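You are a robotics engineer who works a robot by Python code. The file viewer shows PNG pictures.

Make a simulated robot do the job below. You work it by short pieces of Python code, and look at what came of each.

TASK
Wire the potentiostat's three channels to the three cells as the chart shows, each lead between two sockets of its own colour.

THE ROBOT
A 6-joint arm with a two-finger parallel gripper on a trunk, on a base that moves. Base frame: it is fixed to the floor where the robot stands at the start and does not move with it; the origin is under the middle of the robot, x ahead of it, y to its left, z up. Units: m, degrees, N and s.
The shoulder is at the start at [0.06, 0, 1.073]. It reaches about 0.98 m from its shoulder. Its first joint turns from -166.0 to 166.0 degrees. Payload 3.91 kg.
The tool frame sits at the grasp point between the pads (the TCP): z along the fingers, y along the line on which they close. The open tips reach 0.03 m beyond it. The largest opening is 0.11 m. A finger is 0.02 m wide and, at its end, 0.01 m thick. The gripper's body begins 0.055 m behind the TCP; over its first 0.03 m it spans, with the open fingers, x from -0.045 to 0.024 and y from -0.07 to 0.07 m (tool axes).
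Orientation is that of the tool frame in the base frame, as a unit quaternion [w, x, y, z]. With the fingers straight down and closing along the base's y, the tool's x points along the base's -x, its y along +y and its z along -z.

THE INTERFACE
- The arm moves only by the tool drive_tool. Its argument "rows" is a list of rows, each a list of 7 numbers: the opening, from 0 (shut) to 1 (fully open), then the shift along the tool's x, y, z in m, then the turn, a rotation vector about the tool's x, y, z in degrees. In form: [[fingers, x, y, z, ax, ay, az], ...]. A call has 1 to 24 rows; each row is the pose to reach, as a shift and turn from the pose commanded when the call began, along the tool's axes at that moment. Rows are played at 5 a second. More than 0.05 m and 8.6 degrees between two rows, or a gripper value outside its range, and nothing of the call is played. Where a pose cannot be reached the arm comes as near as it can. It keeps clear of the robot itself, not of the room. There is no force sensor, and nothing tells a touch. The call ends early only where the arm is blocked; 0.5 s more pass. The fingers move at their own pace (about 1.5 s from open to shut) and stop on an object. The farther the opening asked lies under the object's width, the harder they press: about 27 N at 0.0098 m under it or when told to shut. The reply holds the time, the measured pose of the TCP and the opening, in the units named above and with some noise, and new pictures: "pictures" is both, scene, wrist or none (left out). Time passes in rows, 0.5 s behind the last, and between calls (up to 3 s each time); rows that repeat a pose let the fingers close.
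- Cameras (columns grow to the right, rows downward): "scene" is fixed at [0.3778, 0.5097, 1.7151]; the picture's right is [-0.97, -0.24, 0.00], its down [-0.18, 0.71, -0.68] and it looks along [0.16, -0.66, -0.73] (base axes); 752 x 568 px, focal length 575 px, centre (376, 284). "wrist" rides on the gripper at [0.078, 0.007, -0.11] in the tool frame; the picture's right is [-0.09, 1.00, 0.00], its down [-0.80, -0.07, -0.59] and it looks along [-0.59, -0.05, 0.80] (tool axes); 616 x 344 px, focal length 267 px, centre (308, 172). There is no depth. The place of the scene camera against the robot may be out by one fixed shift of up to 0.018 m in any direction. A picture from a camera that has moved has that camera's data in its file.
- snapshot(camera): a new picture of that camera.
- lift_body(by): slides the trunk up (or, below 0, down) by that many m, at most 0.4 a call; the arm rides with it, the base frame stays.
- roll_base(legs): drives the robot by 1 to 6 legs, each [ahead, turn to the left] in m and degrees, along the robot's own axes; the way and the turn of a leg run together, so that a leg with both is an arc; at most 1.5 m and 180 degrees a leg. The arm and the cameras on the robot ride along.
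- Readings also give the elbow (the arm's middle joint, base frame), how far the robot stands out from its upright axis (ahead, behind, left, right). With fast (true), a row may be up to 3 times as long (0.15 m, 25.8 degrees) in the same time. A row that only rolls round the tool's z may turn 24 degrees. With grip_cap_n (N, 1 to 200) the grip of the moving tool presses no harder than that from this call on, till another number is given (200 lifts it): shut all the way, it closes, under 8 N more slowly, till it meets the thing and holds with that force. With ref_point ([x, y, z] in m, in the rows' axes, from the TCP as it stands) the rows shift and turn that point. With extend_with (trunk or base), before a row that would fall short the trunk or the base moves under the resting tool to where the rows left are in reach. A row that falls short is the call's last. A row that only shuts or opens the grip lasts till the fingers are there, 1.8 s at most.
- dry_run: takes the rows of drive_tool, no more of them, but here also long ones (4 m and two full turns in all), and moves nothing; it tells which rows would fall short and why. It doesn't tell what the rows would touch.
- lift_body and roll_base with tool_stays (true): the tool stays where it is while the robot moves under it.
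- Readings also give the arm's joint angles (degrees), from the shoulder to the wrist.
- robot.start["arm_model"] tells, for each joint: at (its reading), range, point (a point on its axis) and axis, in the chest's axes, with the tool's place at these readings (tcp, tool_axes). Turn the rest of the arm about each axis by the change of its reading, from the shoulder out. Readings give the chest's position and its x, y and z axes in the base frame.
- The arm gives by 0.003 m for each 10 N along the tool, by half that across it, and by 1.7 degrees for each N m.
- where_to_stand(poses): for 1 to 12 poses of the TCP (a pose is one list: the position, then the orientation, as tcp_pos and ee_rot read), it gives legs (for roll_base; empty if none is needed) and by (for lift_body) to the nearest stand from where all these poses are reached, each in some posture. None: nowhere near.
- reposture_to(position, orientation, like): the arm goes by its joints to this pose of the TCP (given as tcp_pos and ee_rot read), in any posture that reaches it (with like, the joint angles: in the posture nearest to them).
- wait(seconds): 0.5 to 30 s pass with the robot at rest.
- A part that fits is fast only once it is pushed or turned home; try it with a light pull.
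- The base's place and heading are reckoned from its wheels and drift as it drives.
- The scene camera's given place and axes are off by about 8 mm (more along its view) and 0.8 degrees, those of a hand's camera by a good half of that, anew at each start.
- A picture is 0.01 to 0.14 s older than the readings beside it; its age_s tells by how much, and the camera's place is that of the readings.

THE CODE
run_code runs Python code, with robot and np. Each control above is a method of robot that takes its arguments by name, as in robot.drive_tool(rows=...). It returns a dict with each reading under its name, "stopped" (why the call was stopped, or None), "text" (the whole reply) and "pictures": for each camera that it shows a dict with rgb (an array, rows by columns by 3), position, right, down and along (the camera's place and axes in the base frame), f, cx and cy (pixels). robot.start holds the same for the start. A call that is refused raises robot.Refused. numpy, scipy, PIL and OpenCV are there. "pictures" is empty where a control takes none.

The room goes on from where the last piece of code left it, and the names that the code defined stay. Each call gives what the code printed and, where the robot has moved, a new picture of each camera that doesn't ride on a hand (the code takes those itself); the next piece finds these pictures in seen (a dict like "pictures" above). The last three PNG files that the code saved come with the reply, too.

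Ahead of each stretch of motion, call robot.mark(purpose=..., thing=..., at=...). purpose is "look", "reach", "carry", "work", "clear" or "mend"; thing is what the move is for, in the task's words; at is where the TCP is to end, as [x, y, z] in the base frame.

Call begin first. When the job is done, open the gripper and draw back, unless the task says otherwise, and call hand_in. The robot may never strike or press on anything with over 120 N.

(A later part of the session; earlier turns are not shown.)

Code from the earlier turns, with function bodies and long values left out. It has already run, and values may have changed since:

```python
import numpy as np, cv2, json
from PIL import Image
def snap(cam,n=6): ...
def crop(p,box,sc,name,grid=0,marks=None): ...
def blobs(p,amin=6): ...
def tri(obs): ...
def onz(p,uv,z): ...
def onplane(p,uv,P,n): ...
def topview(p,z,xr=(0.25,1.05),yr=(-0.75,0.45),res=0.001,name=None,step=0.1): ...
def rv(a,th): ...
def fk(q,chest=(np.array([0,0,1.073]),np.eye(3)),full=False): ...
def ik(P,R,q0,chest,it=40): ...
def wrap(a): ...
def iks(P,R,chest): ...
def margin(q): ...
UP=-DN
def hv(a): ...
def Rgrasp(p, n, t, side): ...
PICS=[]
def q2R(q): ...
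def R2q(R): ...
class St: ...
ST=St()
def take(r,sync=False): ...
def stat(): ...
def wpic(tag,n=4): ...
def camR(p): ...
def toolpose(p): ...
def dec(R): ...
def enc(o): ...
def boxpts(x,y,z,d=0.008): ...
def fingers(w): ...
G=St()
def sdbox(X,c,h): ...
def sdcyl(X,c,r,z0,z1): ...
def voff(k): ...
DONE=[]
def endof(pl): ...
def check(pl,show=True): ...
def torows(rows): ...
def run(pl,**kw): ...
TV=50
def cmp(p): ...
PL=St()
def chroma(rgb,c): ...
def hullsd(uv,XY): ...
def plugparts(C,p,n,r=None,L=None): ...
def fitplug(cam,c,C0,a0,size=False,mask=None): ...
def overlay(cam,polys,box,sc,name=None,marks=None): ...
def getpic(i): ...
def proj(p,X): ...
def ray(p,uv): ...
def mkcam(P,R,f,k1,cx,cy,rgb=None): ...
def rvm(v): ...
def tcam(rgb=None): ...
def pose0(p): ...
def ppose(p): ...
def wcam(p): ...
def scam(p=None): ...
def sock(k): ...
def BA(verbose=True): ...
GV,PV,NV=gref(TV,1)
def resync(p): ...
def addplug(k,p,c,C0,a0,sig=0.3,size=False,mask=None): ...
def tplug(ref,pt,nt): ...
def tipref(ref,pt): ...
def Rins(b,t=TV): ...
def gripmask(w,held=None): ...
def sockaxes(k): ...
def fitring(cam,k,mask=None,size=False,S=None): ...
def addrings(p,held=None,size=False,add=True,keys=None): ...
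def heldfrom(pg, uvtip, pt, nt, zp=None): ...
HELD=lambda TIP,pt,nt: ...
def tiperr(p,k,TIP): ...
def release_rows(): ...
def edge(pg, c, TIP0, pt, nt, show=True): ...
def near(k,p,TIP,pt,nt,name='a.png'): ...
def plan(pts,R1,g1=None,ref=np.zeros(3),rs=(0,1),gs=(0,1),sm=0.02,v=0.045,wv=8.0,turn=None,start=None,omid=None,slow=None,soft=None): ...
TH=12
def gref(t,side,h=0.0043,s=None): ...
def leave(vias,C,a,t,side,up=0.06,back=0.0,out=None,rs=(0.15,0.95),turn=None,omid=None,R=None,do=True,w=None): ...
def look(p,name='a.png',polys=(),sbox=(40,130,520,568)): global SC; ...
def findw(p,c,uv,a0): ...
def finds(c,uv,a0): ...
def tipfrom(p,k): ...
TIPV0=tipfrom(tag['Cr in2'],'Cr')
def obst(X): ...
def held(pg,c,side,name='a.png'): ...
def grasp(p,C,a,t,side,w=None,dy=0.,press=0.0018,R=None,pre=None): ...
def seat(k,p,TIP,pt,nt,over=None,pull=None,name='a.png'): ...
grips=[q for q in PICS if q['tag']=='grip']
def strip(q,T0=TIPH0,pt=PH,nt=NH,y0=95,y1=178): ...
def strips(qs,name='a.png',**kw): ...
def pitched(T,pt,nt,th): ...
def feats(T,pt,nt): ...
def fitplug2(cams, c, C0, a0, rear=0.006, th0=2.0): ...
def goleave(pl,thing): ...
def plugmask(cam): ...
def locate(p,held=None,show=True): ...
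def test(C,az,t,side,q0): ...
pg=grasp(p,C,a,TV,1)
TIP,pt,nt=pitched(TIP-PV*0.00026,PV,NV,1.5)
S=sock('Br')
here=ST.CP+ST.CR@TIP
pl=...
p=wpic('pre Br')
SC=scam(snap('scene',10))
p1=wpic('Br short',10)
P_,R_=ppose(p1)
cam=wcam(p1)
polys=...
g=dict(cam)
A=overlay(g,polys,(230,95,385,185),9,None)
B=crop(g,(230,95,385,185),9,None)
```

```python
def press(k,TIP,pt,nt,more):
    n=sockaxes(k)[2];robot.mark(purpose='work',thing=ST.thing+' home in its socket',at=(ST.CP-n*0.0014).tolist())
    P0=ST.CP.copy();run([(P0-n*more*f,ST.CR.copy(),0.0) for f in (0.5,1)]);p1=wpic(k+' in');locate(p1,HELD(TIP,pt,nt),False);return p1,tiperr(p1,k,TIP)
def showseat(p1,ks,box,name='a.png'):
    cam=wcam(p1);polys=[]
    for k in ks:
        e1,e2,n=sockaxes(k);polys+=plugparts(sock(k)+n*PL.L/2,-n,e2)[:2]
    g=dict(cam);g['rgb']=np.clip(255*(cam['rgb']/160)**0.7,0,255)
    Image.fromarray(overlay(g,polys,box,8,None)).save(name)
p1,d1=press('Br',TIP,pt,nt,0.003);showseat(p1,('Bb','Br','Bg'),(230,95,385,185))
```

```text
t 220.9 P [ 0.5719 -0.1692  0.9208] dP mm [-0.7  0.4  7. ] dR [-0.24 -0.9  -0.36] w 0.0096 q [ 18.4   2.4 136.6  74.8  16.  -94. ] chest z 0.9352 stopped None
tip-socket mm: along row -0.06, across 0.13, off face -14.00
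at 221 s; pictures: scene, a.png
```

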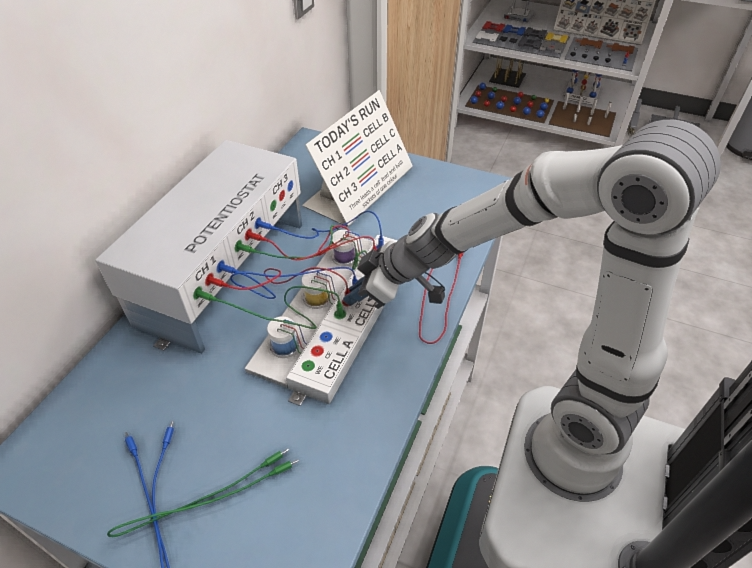

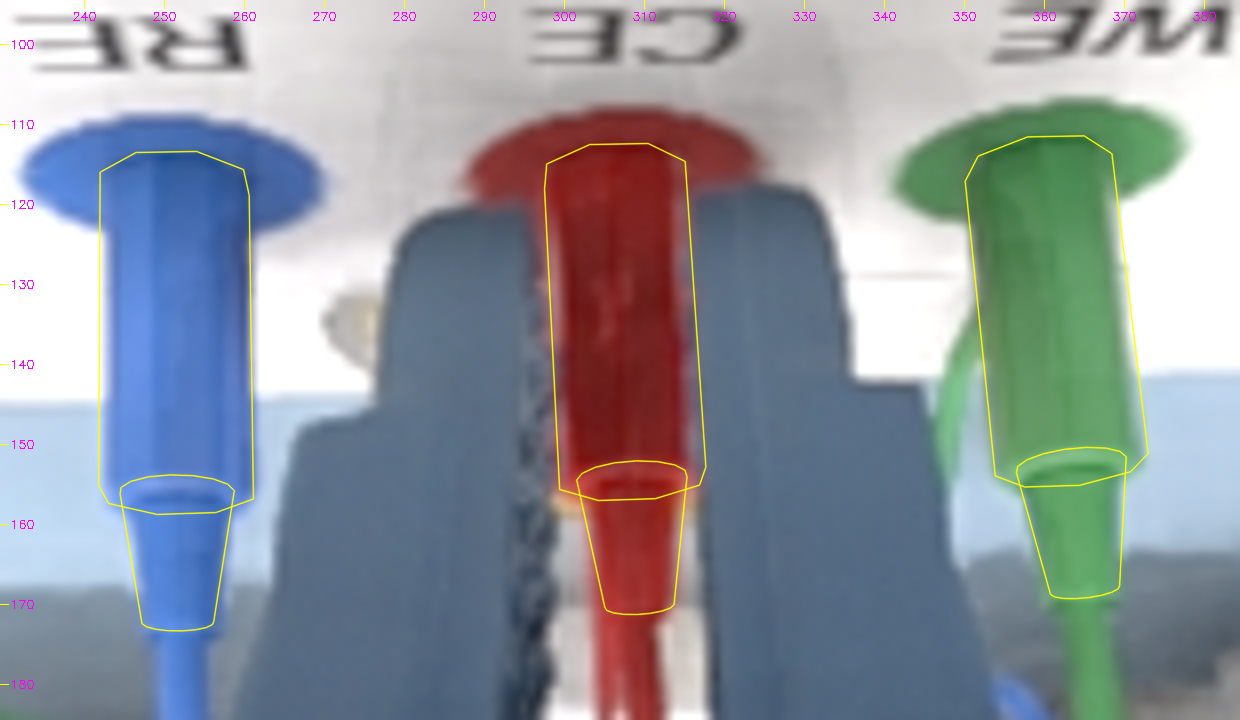

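```python
def pulltest(k,p1,d1,TIP,pt,nt,pull=None):
    H=k[0] in '123';pull=pull or (0.0013 if H else 0.0017);n=sockaxes(k)[2];P=ppose(p1)[0];h=(P-ST.CP)@n;P0=ST.CP.copy()
    robot.mark(purpose='work',thing=ST.thing+', light pull',at=P.tolist())
    run([(P0+n*x,ST.CR.copy(),0.0) for x in (h-0.0005,h+pull)]);p2=wpic(k+' pull');locate(p2,HELD(TIP,pt,nt),False);d2=tiperr(p2,k,TIP)
    ok=(d2-d1)@n<0.0007;print('SEATED' if ok else 'NOT SURE')
    if ok: DONE.append(k)
    return p2
p2=pulltest('Br',p1,d1,TIP,pt,nt)
showseat(p2,('Bb','Br','Bg'),(230,95,385,185),'a.png')
q=[q for q in PICS if q['tag']=='1r pull'][0];showseat(q,('1b','1r','1g','2g'),(170,85,385,185),'b.png')
q=[q for q in PICS if q['tag']=='pre Br'][0];showseat(q,('Cb','Cr','Cg'),(0,70,190,170),'c.png')
```

```text
t 221.5 P [ 0.5739 -0.1676  0.9227] dP mm [ 1.3  2.  -0. ] dR [-0.11 -0.14 -0.32] w 0.0096 q [ 18.2   2.2 136.1  69.8  16.1 -88.8] chest z 0.9351 stopped None
tip-socket mm: along row -0.12, across 0.08, off face -13.90
SEATED
at 221 s; pictures: scene, a.png, b.png, c.png
```

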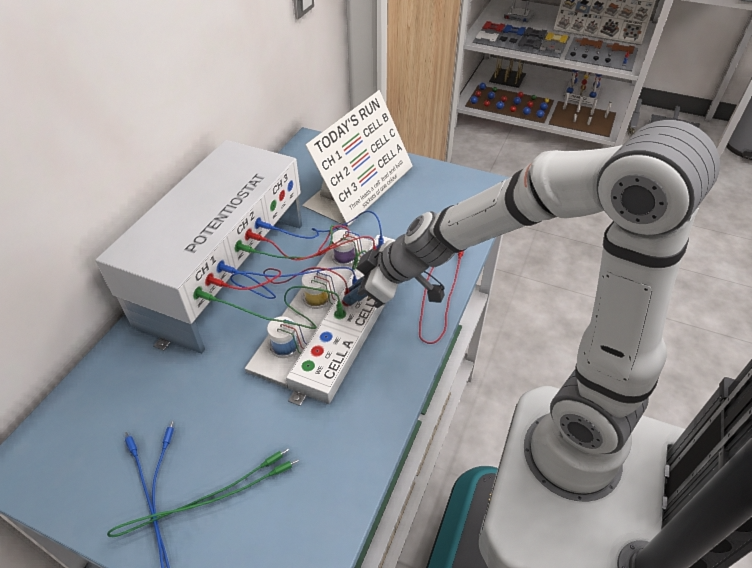

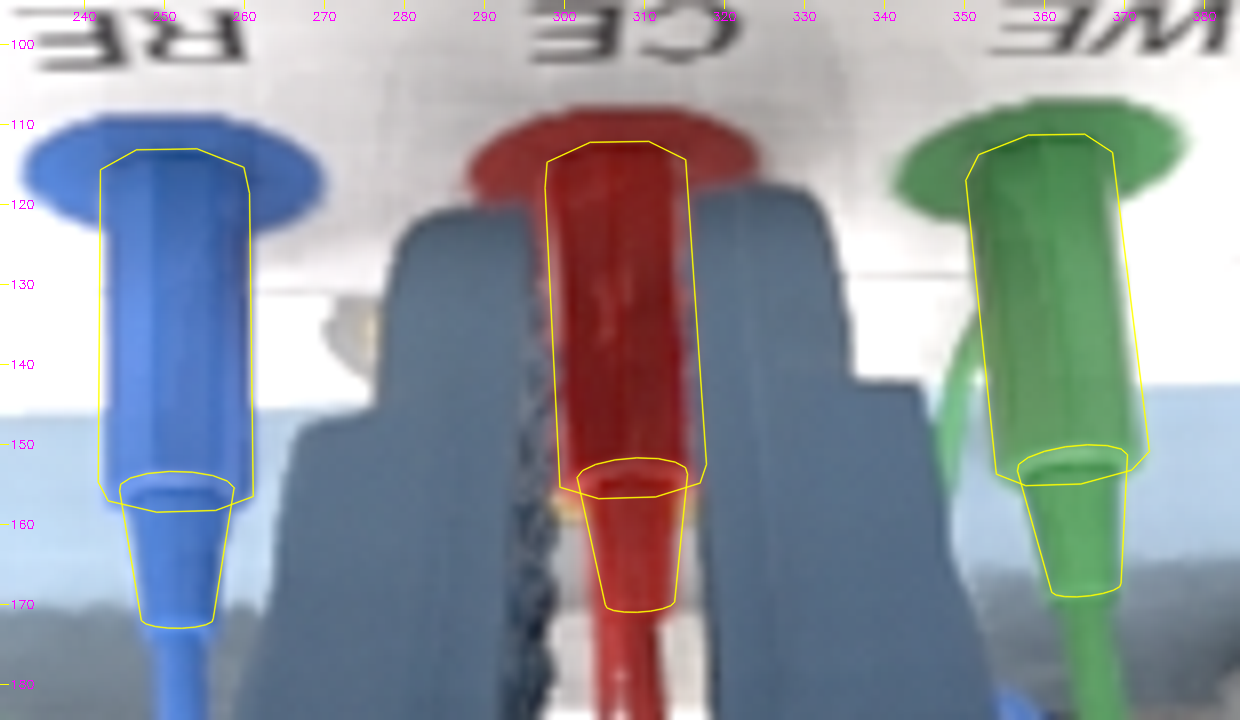

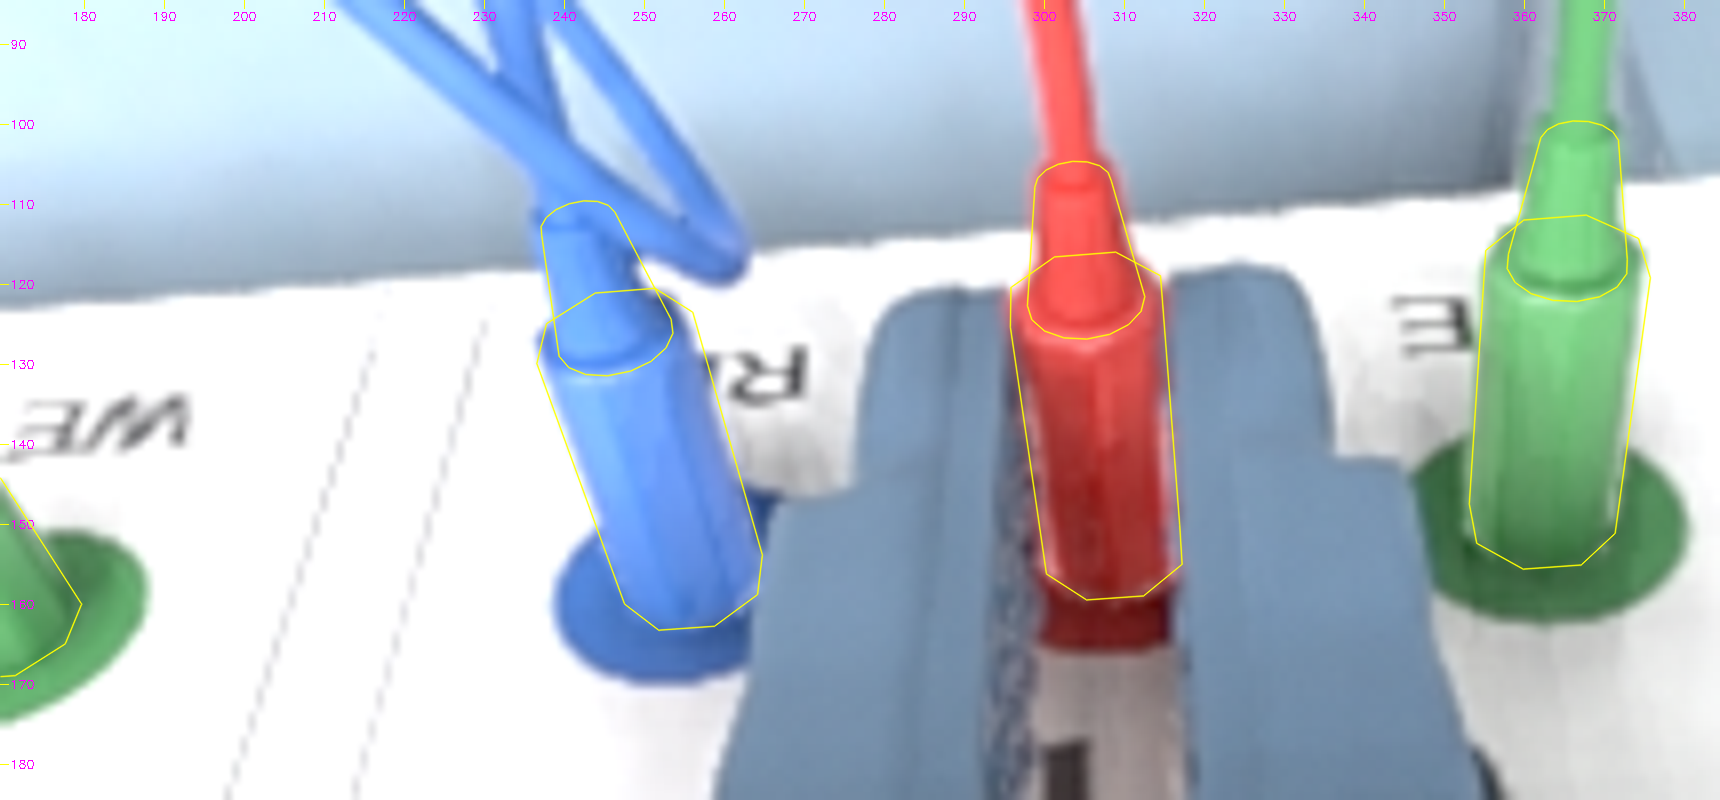

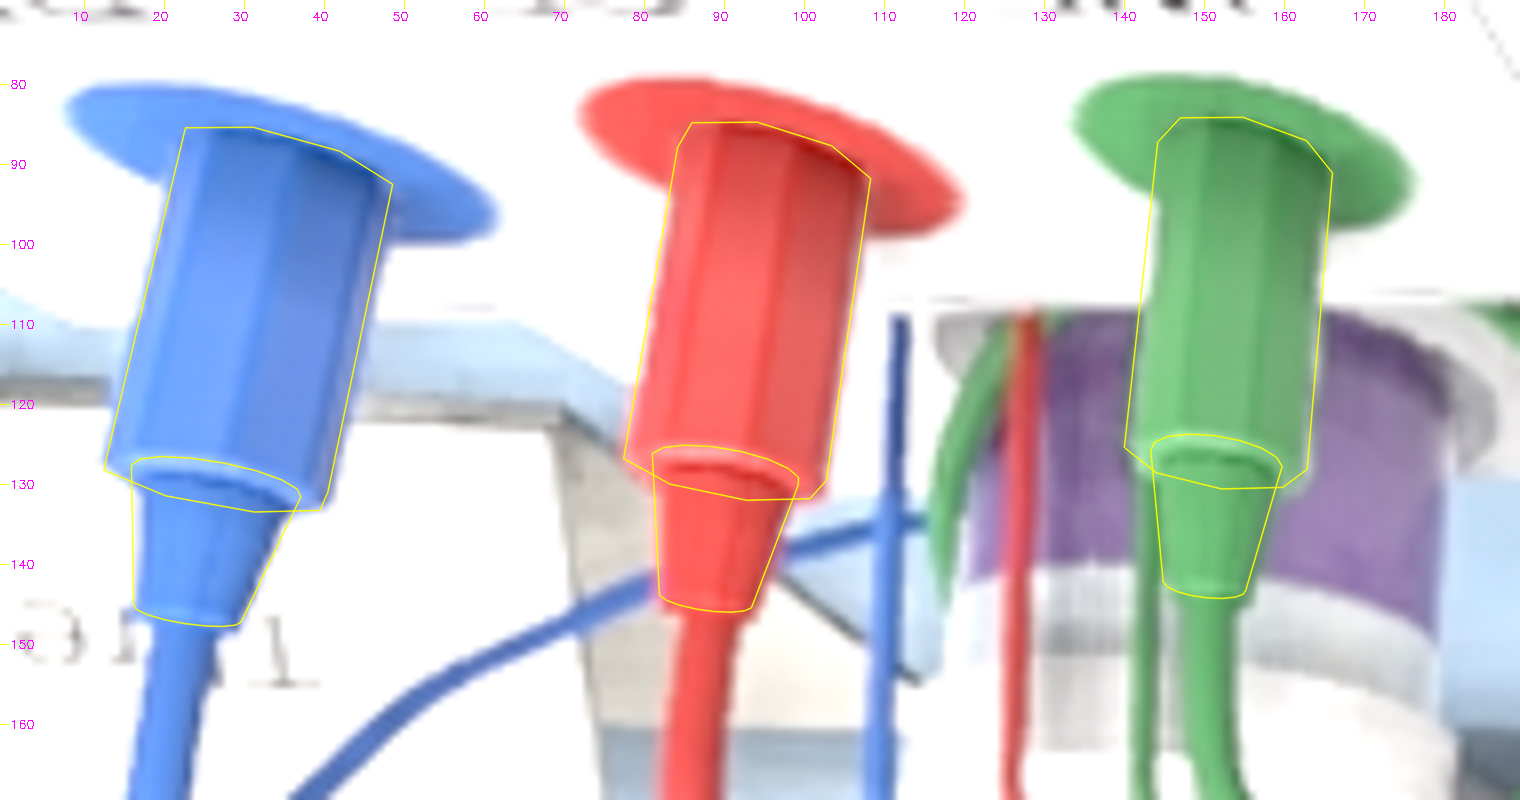

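```python
SC=scam(snap('scene',24))
crop(SC,(100,485,230,545),11,'a.png',10)
X=onz(SC,(172,510),0.853);print(X)
for q in PICS[-40:]:
    cam=wcam(q);d=X-cam['position']
    if d@cam['along']<0.03: continue
    uv=proj(cam,X)
    if 0<uv[0]<616 and 0<uv[1]<300: print(round(np.linalg.norm(d),3),q['i'],q['tag'],np.round(uv))
```

```text
[0.747  0.2561 0.853 ]
0.241 42 pre blue lead second plug [432. 140.]
0.185 43 grip [471. 157.]
0.281 47 pre green lead cord [370. 217.]
0.255 48 cord grip [379. 259.]
0.372 49 cord lift [406.  99.]
0.372 50 cord lift2 [406.  99.]
0.395 52 cord laid [472. 283.]
0.382 53 pre green lead plug [ 45. 177.]
0.382 54 snag [ 45. 177.]
0.326 55 snag2 [170. 193.]
0.262 56 N pre [142. 153.]
0.273 57 snag3 [398. 224.]
0.255 58 N pre2 [106.  90.]
0.22 59 grip [ 59. 140.]
0.48 70 pre red a [264. 271.]
0.454 71 grip [259. 298.]
at 221 s; pictures: a.png
```

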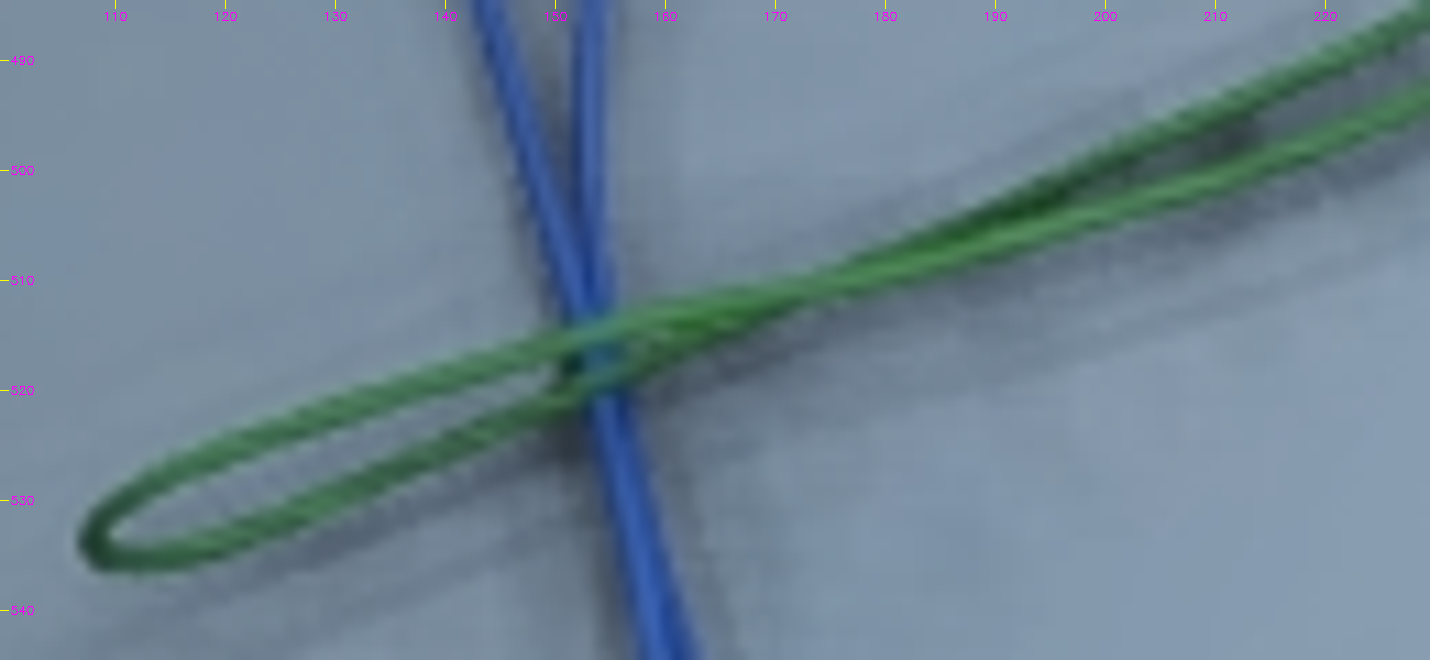

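```python
Image.fromarray(np.vstack([crop(PICS[58],(0,0,300,170),4.5,None),crop(PICS[59],(0,30,300,220),4.5,None)])).save('a.png')
C1,a1=finds('g',(273,458),-131);C2,a2=finds('g',(282,468),-137)
for C_,a_ in ((C1,a1),(C2,a2)):
    test(C_,round(a_),TV,1,[-20,40,90,-20,100,-10]);test(C_,round(a_),TH,-1,[-20,20,110,0,50,140])
```

```text
scene [0.6293 0.1468 0.8554] -131.0 0.942
scene [0.6103 0.1579 0.8554] -137.6 0.949
[0.629 0.147 0.855] -131 50 1 [-35  49  73 -18 105 -20] m 10 e 0.0000 {}
[0.629 0.147 0.855] -131 12 -1 [-30  28  98  -6  65 155] m 17 e 0.0000 {}
[0.61  0.158 0.855] -138 50 1 [-35  48  74 -13 106 -14] m 9 e 0.0000 {}
[0.61  0.158 0.855] -138 12 -1 [-32  27 100  -4  65 163] m 9 e 0.0000 {}
at 221 s; pictures: a.png
```

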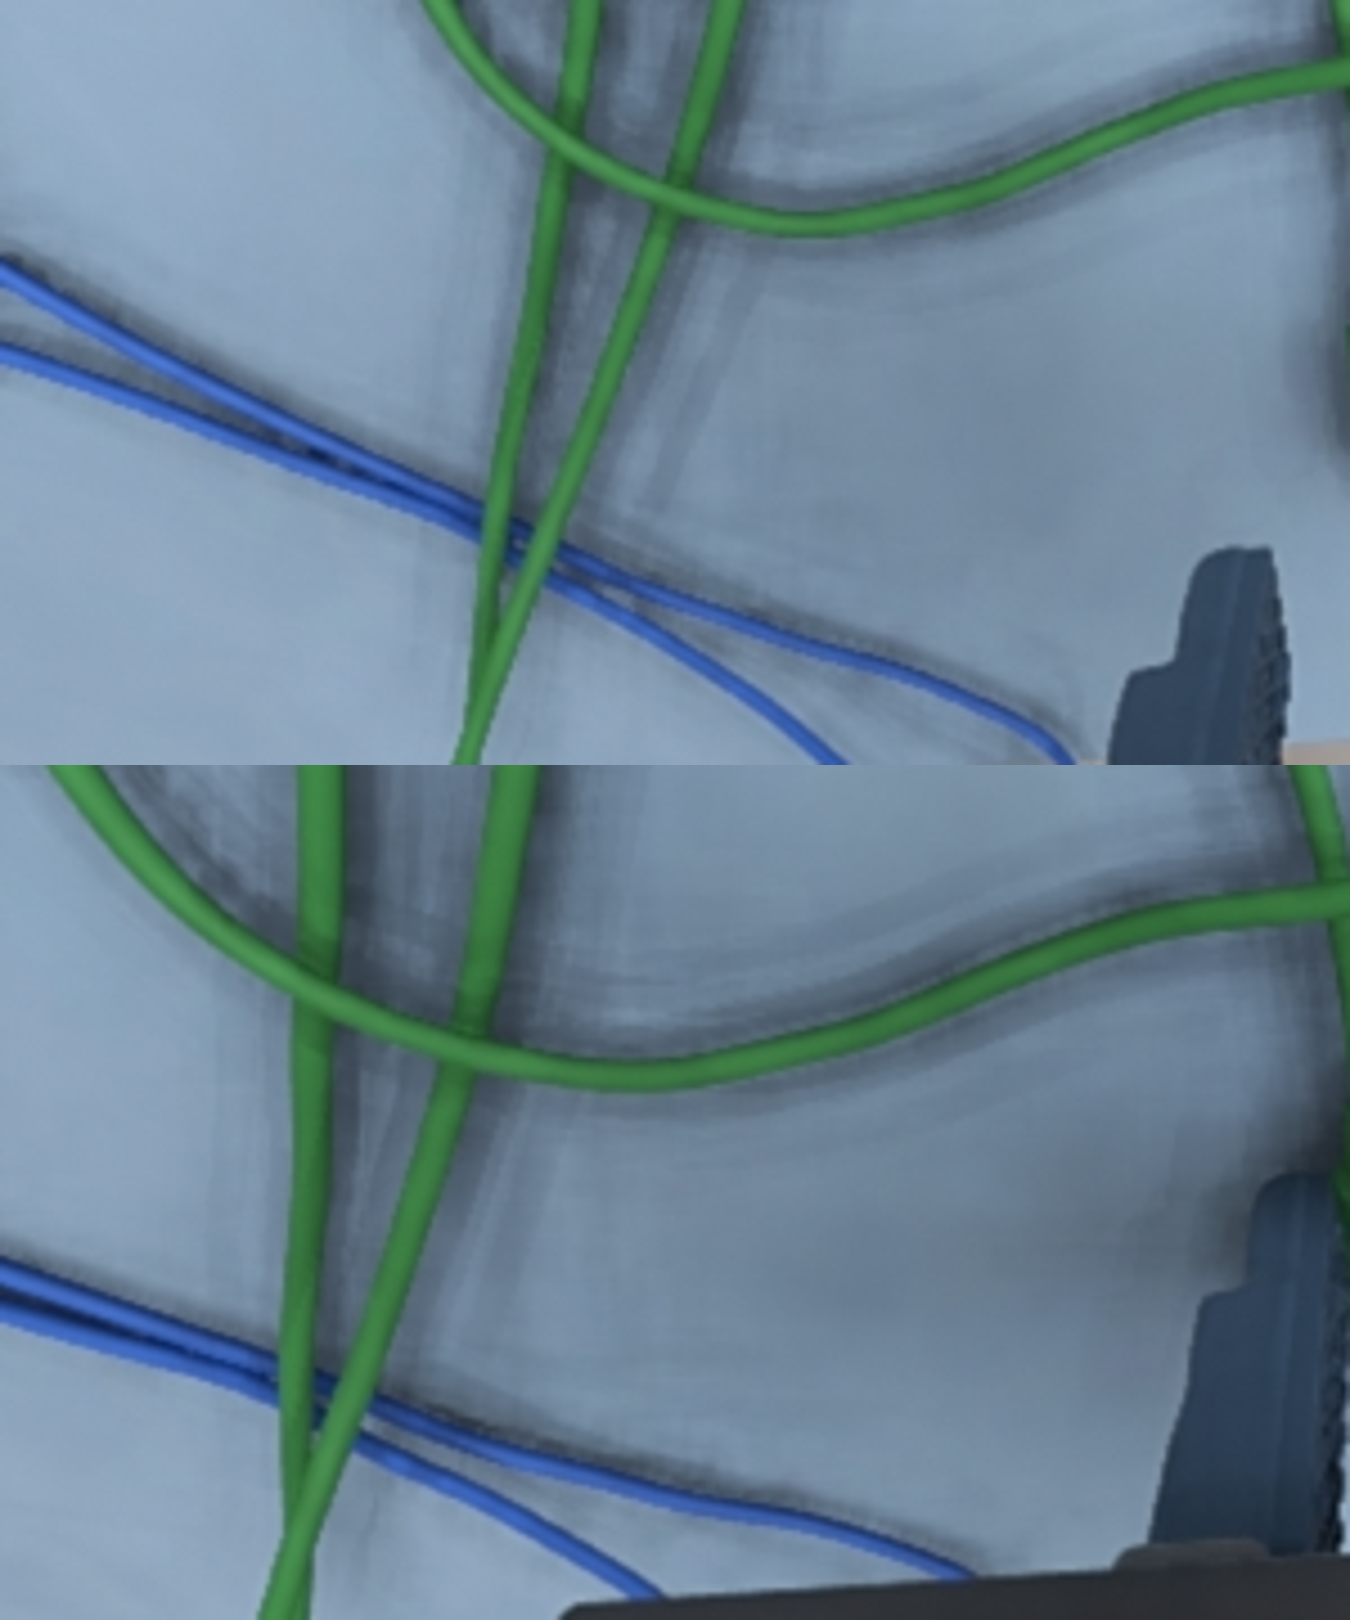

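```python
C,a=C2,a2
R=Rgrasp(hv(a),UP,TV,1)
pl=leave([np.array([0.56,0.0,1.0])],C+R[:,1]*0.003,a,TV,1,up=0.028,back=0.012,w=0.017,rs=(0.18,1.0))
for r in pl['rows']: print(np.round(r[0],3),end=' ')
assert pl['m']>3
p=goleave(pl,'last green lead plug')
C,a=findw(p,'g',proj(wcam(p),C),a)
C1w,a1w=findw(p,'g',proj(wcam(p),C1),a1)
look(p,'a.png',plugparts(C,hv(a),UP)[:1]+plugparts(C1w,hv(a1w),UP)[:1])
```

```text
rows 16 turn 0 margin 4 err 0.0000 min|j6| 18 dq [10, 8, 8, 25, 9, 27] qend [-36, 48, 70, -13, 111, -15] close: {'f:panel': 23, 'f:plugs': 5}
[ 0.562 -0.169  0.938] [ 0.545 -0.168  0.964] [ 0.532 -0.146  0.991] [ 0.535 -0.11   1.001] [ 0.539 -0.078  1.009] [ 0.544 -0.05   1.016] [ 0.548 -0.023  1.021] [0.554 0.002 1.023] [0.561 0.024 1.016] [0.571 0.045 1.003] [0.581 0.066 0.989] [0.591 0.088 0.974] [0.601 0.11  0.958] [0.613 0.136 0.94 ] [0.625 0.165 0.918] [0.632 0.182 0.906] t 223.2 P [ 0.5322 -0.145   0.9936] dP mm [0.3 0.6 2.3] dR [-0.21 -0.05  0.02] w 0.0255 q [ 16.6 -11.6 135.8  31.9  24.6 -50.2] chest z 0.9354 stopped None
t 226.2 P [0.6322 0.1816 0.9072] dP mm [0.3 0.  1.5] dR [0.04 0.01 0.18] w 0.0173 q [-35.9  47.6  69.9 -12.7 110.8 -14.7] chest z 0.9354 stopped None
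wrist [0.6089 0.1575 0.8554] -138.3 0.96
wrist [0.6338 0.1365 0.8554] -154.2 0.398
at 226 s; pictures: scene, a.png, s.png
```

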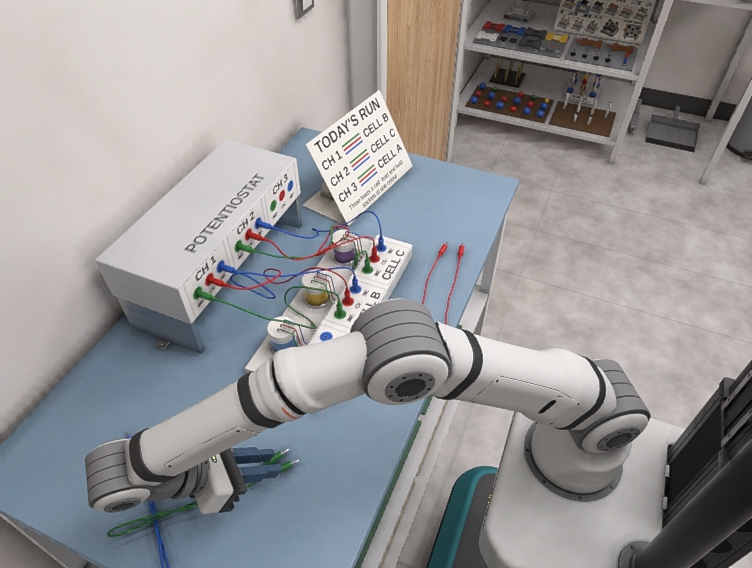

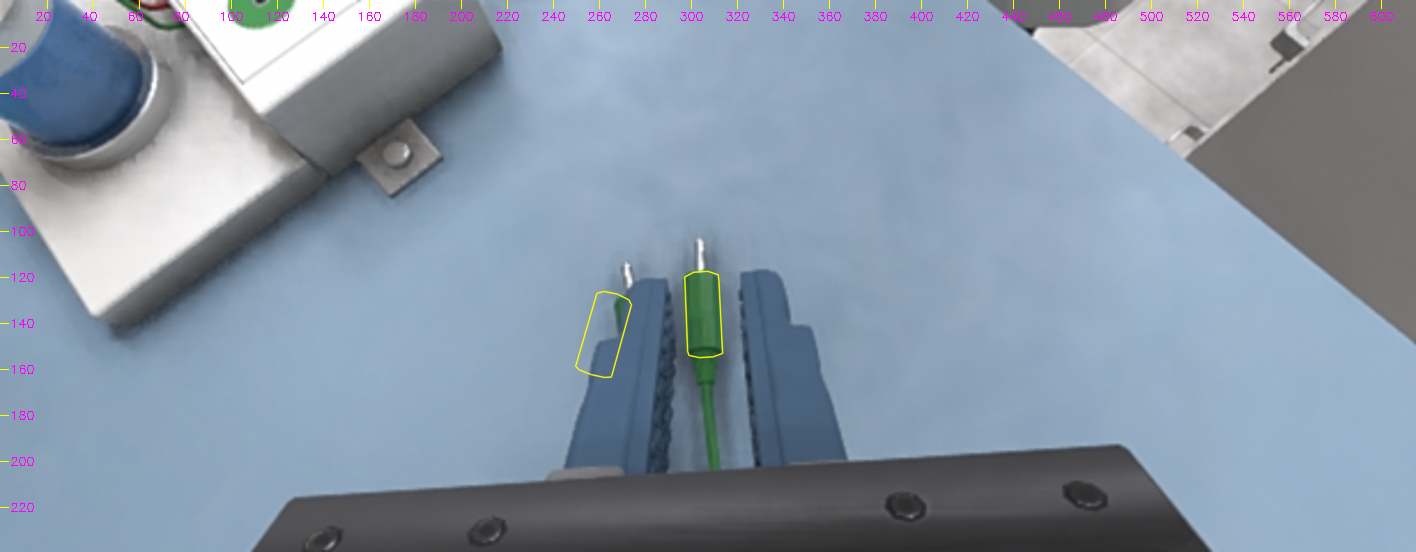

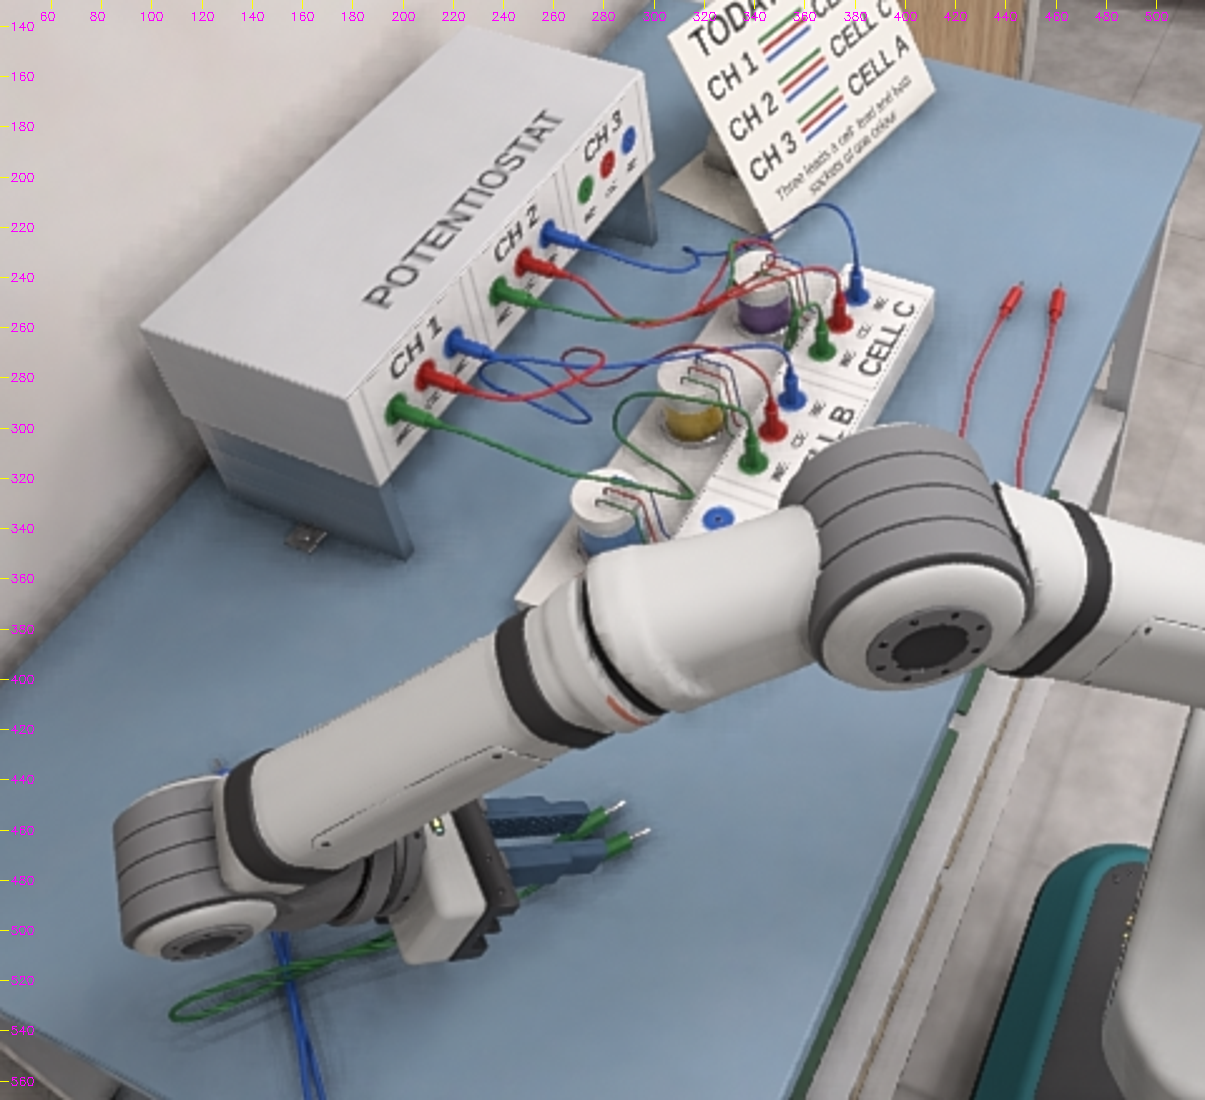

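```python
pg=grasp(p,C,a,TV,1,dy=0.003,pre=UP*0.016-hv(a)*0.003)
TIP=held(pg,'g',1)
strips([PICS[4],grips[0],pg],'b.png',T0=TIPV0,pt=PV,nt=NV,y0=95,y1=185)
```

```text
rows 1 turn 0 margin 7 err 0.0000 min|j6| 108 dq [0, 0, 4, 1, 3, 1] qend [-35, 47, 74, -12, 108, -14] close: {'f:table': 14}
rows 3 turn 0 margin 8 err 0.0000 min|j6| 106 dq [0, 0, 1, 0, 1, 0] qend [-35, 48, 75, -12, 106, -13] close: {'f:table': -2}
t 227.6 P [0.6214 0.1737 0.8865] dP mm [-0.4  1.2 11.5] dR [-0.79  0.09 -0.  ] w 0.0 q [-35.6  47.7  73.7 -12.6 107.7 -13.2] chest z 0.9343 stopped None
corner height over table mm 9.6
axial shift mm -2.1 w 0.0
at 228 s; pictures: scene, a.png, b.png
```

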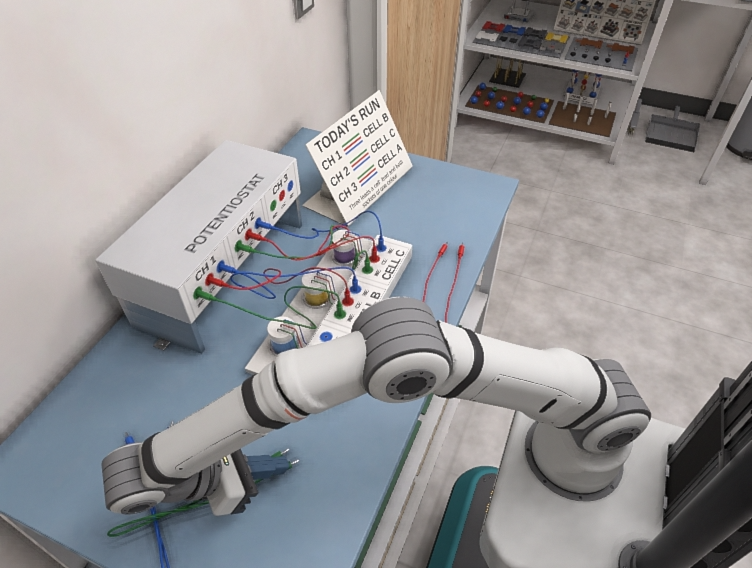

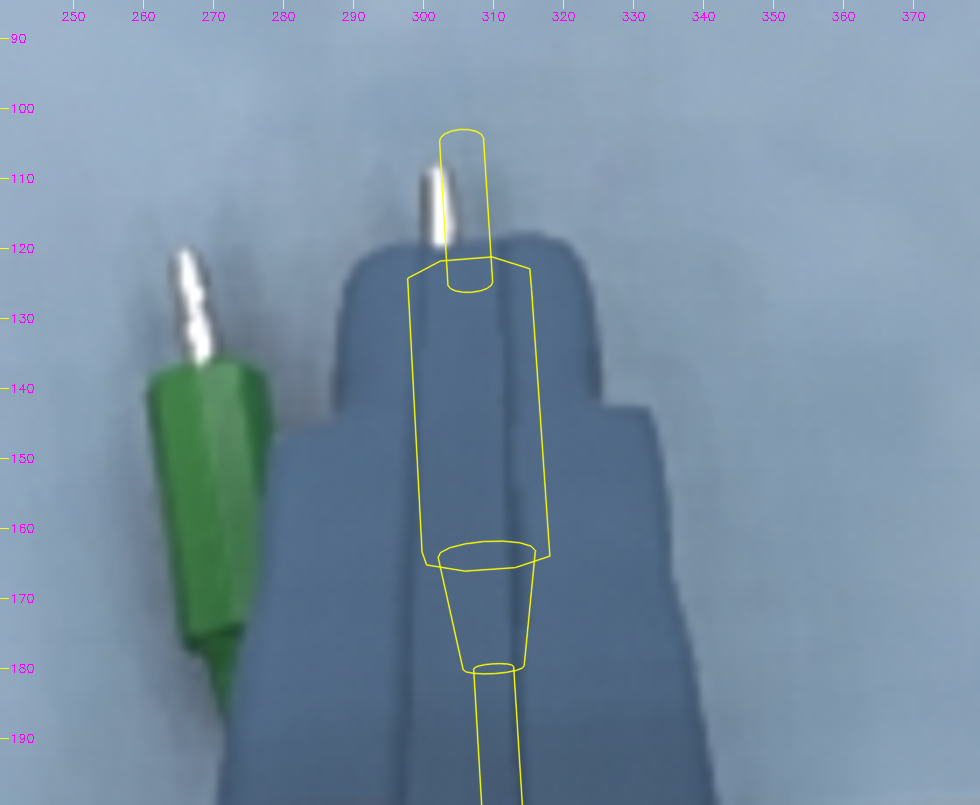

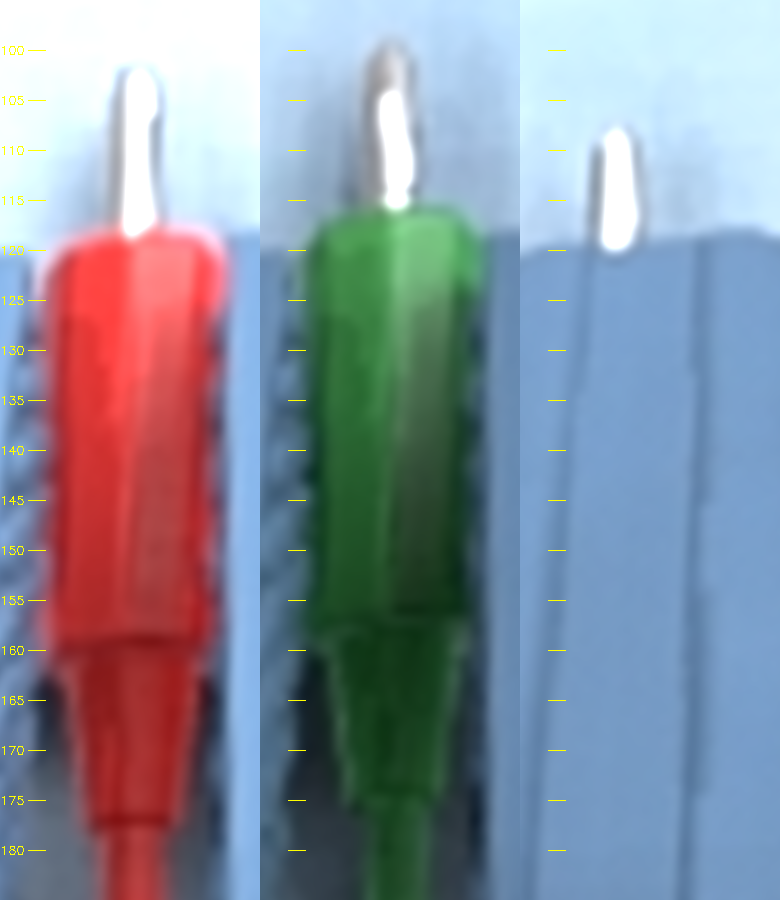

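```python
Cn,an=findw(pg,'g',(270,156),-131)
cam=wcam(pg)
overlay(cam,plugparts(C,hv(a),UP)+plugparts(Cn,hv(an),UP),(240,90,350,200),9,'a.png')
Rg=Rgrasp(hv(a),UP,TV,1);ey=Rg[:,1];ex=hv(a)
for nm,s in (('tip',.0265),('front',.0125),('rear',-.0125)):
    d=Cn+hv(an)*s-C;print(nm,'axial %.1f lateral %.1f'%(d@ex*1e3,d@ey*1e3))
P_,R_=ppose(pg);d=P_+R_@np.array([-.0095,0,.03])-C;print('corner axial %.1f lateral %.1f'%(d@ex*1e3,d@ey*1e3))
```

```text
wrist [0.6274 0.1468 0.8554] -131.9 0.974
tip axial 19.7 lateral -23.3
front axial 5.8 lateral -21.7
rear axial -19.1 lateral -18.9
corner axial -3.0 lateral 3.7
at 228 s; pictures: a.png
```

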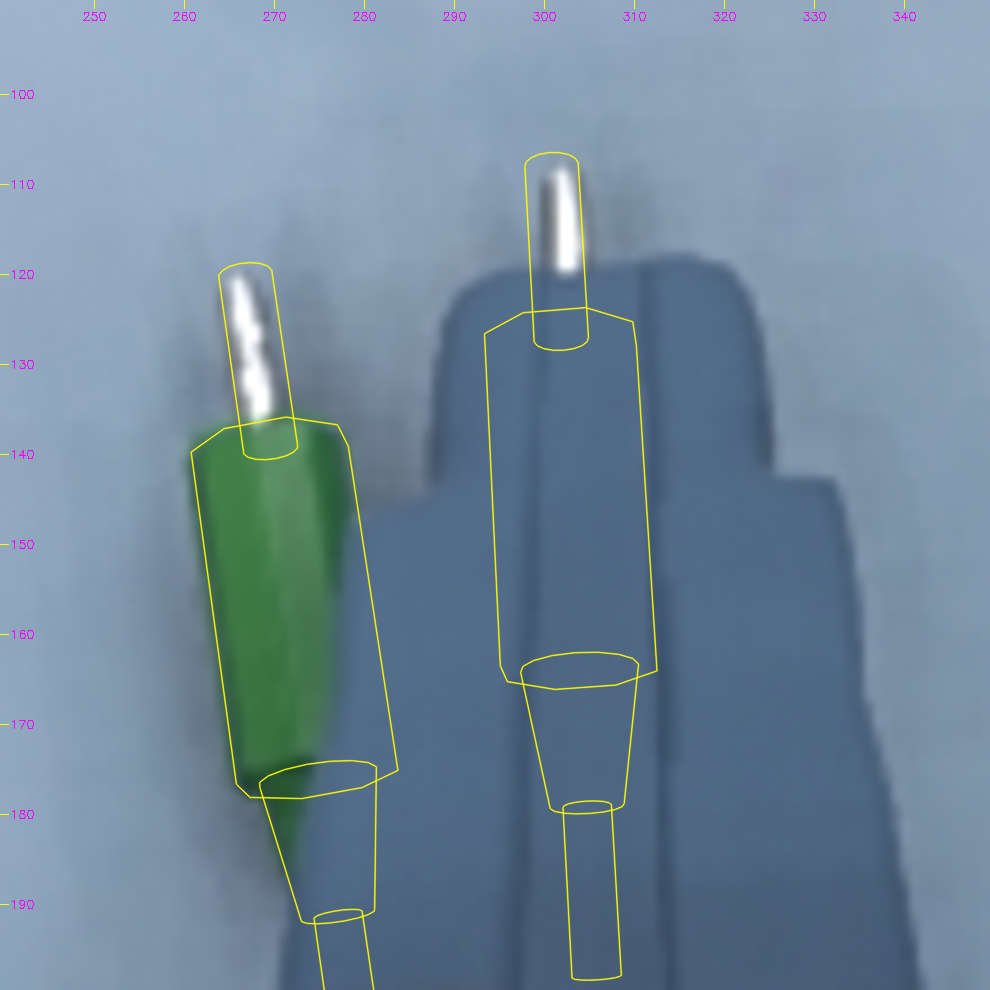

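```python
CN=np.array([-.0095,0,.03]);C0=np.array([C[0],C[1],0.8503])
def at(s,l,h): return C0+ex*s/1e3+ey*l/1e3+UP*h/1e3-Rg@CN
robot.mark(purpose='mend',thing='last green lead: make room beside its plug',at=at(18,3,2).tolist())
run([(at(-3,3,12),Rg,0.0),(at(3,3,15),Rg,0.01/0.11),(at(13,3,15),Rg,0.02/0.11),(at(18,3,13),Rg,0.02/0.11)])
p=wpic('nudge pre');C_,a_=findw(p,'g',proj(wcam(p),C),a)
P_,R_=ppose(p);d=P_+R_@CN-C_;print('corner axial %.1f lateral %.1f h %.1f'%(d@ex*1e3,d@ey*1e3,d[2]*1e3+5.1),p['w'])
overlay(wcam(p),plugparts(C_,hv(a_),UP)+plugparts(Cn+C_-C,hv(an),UP),(240,90,360,210),8,'a.png');
```

```text
t 229.4 P [0.6042 0.1608 0.89  ] dP mm [-1.9  1.8  0.1] dR [ 0.29 -0.16  0.08] w 0.0199 q [-35.1  43.9  79.9 -12.2 104.6 -13.4] chest z 0.9355 stopped None
wrist [0.6086 0.1576 0.8554] -137.9 0.972
corner axial 18.0 lateral 5.4 h 13.2 0.0199
at 229 s; pictures: scene, a.png
```

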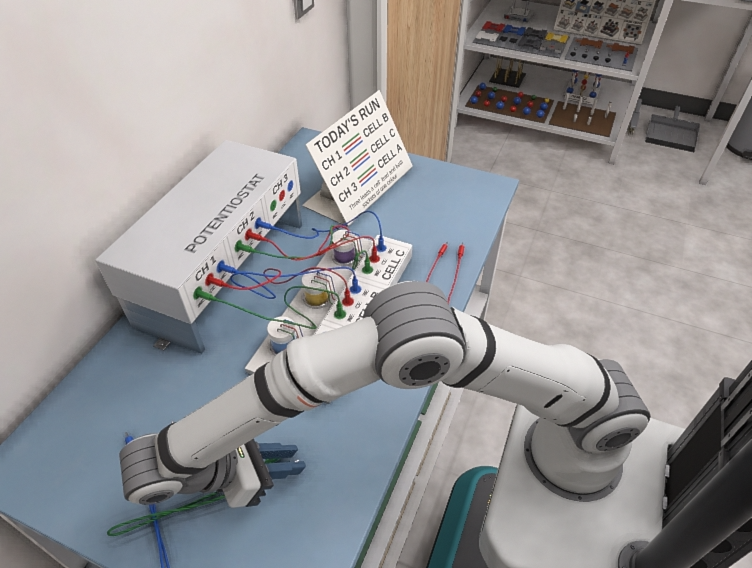

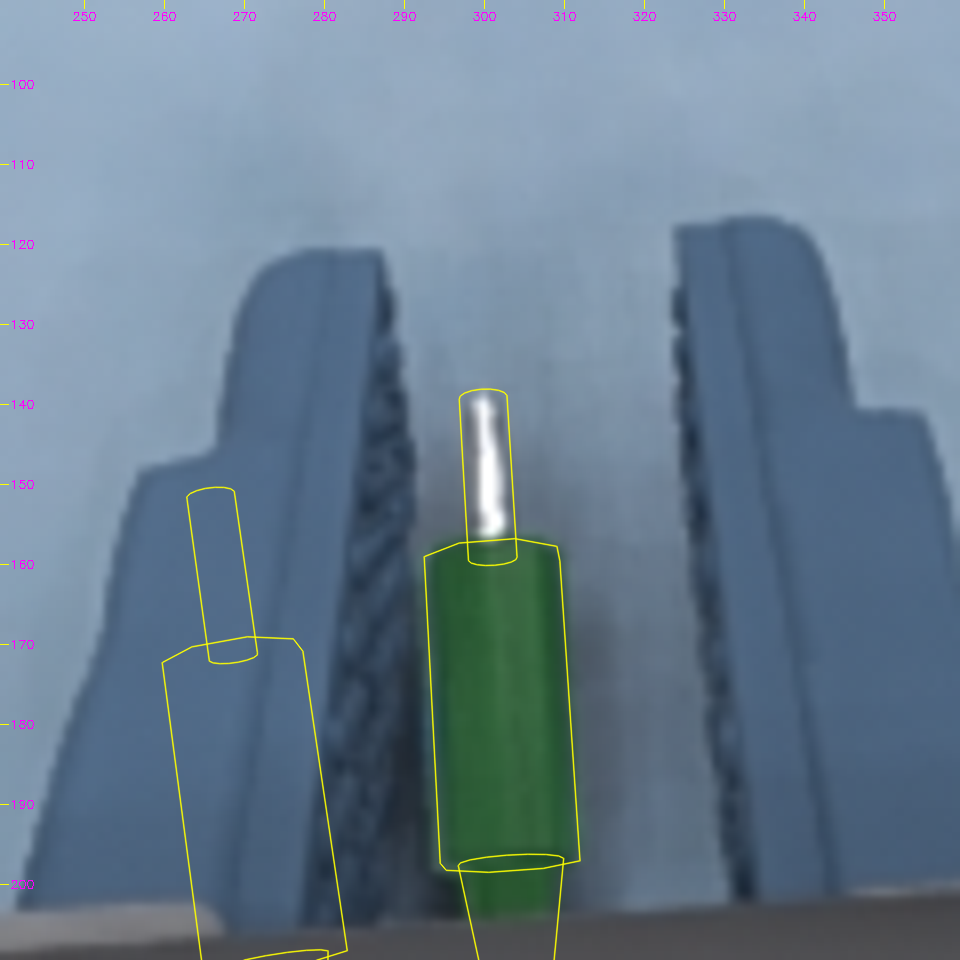

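```python
run([(at(18,0.8,10),Rg,0.02/0.11),(at(18,0.8,5),Rg,0.02/0.11),(at(18,0.8,1.8),Rg,0.02/0.11),(at(18,0.8,1.8),Rg,0.046/0.11),(at(18,0.8,1.8),Rg,0.018/0.11)])
p=wpic('nudged');C_,a_=findw(p,'g',proj(wcam(p),C),a)
P_,R_=ppose(p);d=P_+R_@CN-C_;print('corner axial %.1f lateral %.1f h %.1f'%(d@ex*1e3,d@ey*1e3,d[2]*1e3+5.1),p['w'])
overlay(wcam(p),plugparts(C_,hv(a_),UP)+plugparts(Cn+C_-C,hv(an),UP),(220,100,360,220),7,'a.png');
SC=scam(snap('scene',6));crop(SC,(230,420,330,500),10,'s.png',20)
```

```text
t 231.5 P [0.6063 0.1579 0.8792] dP mm [-1.2  0.5  0.5] dR [ 0.1  -0.07  0.05] w 0.0181 q [-34.9  44.7  80.2 -12.4 103.5 -13.3] chest z 0.9355 stopped None
wrist [0.609  0.1572 0.8554] -138.4 0.973
corner axial 18.6 lateral 2.5 h 2.2 0.0181
at 232 s; pictures: scene, a.png, s.png
```

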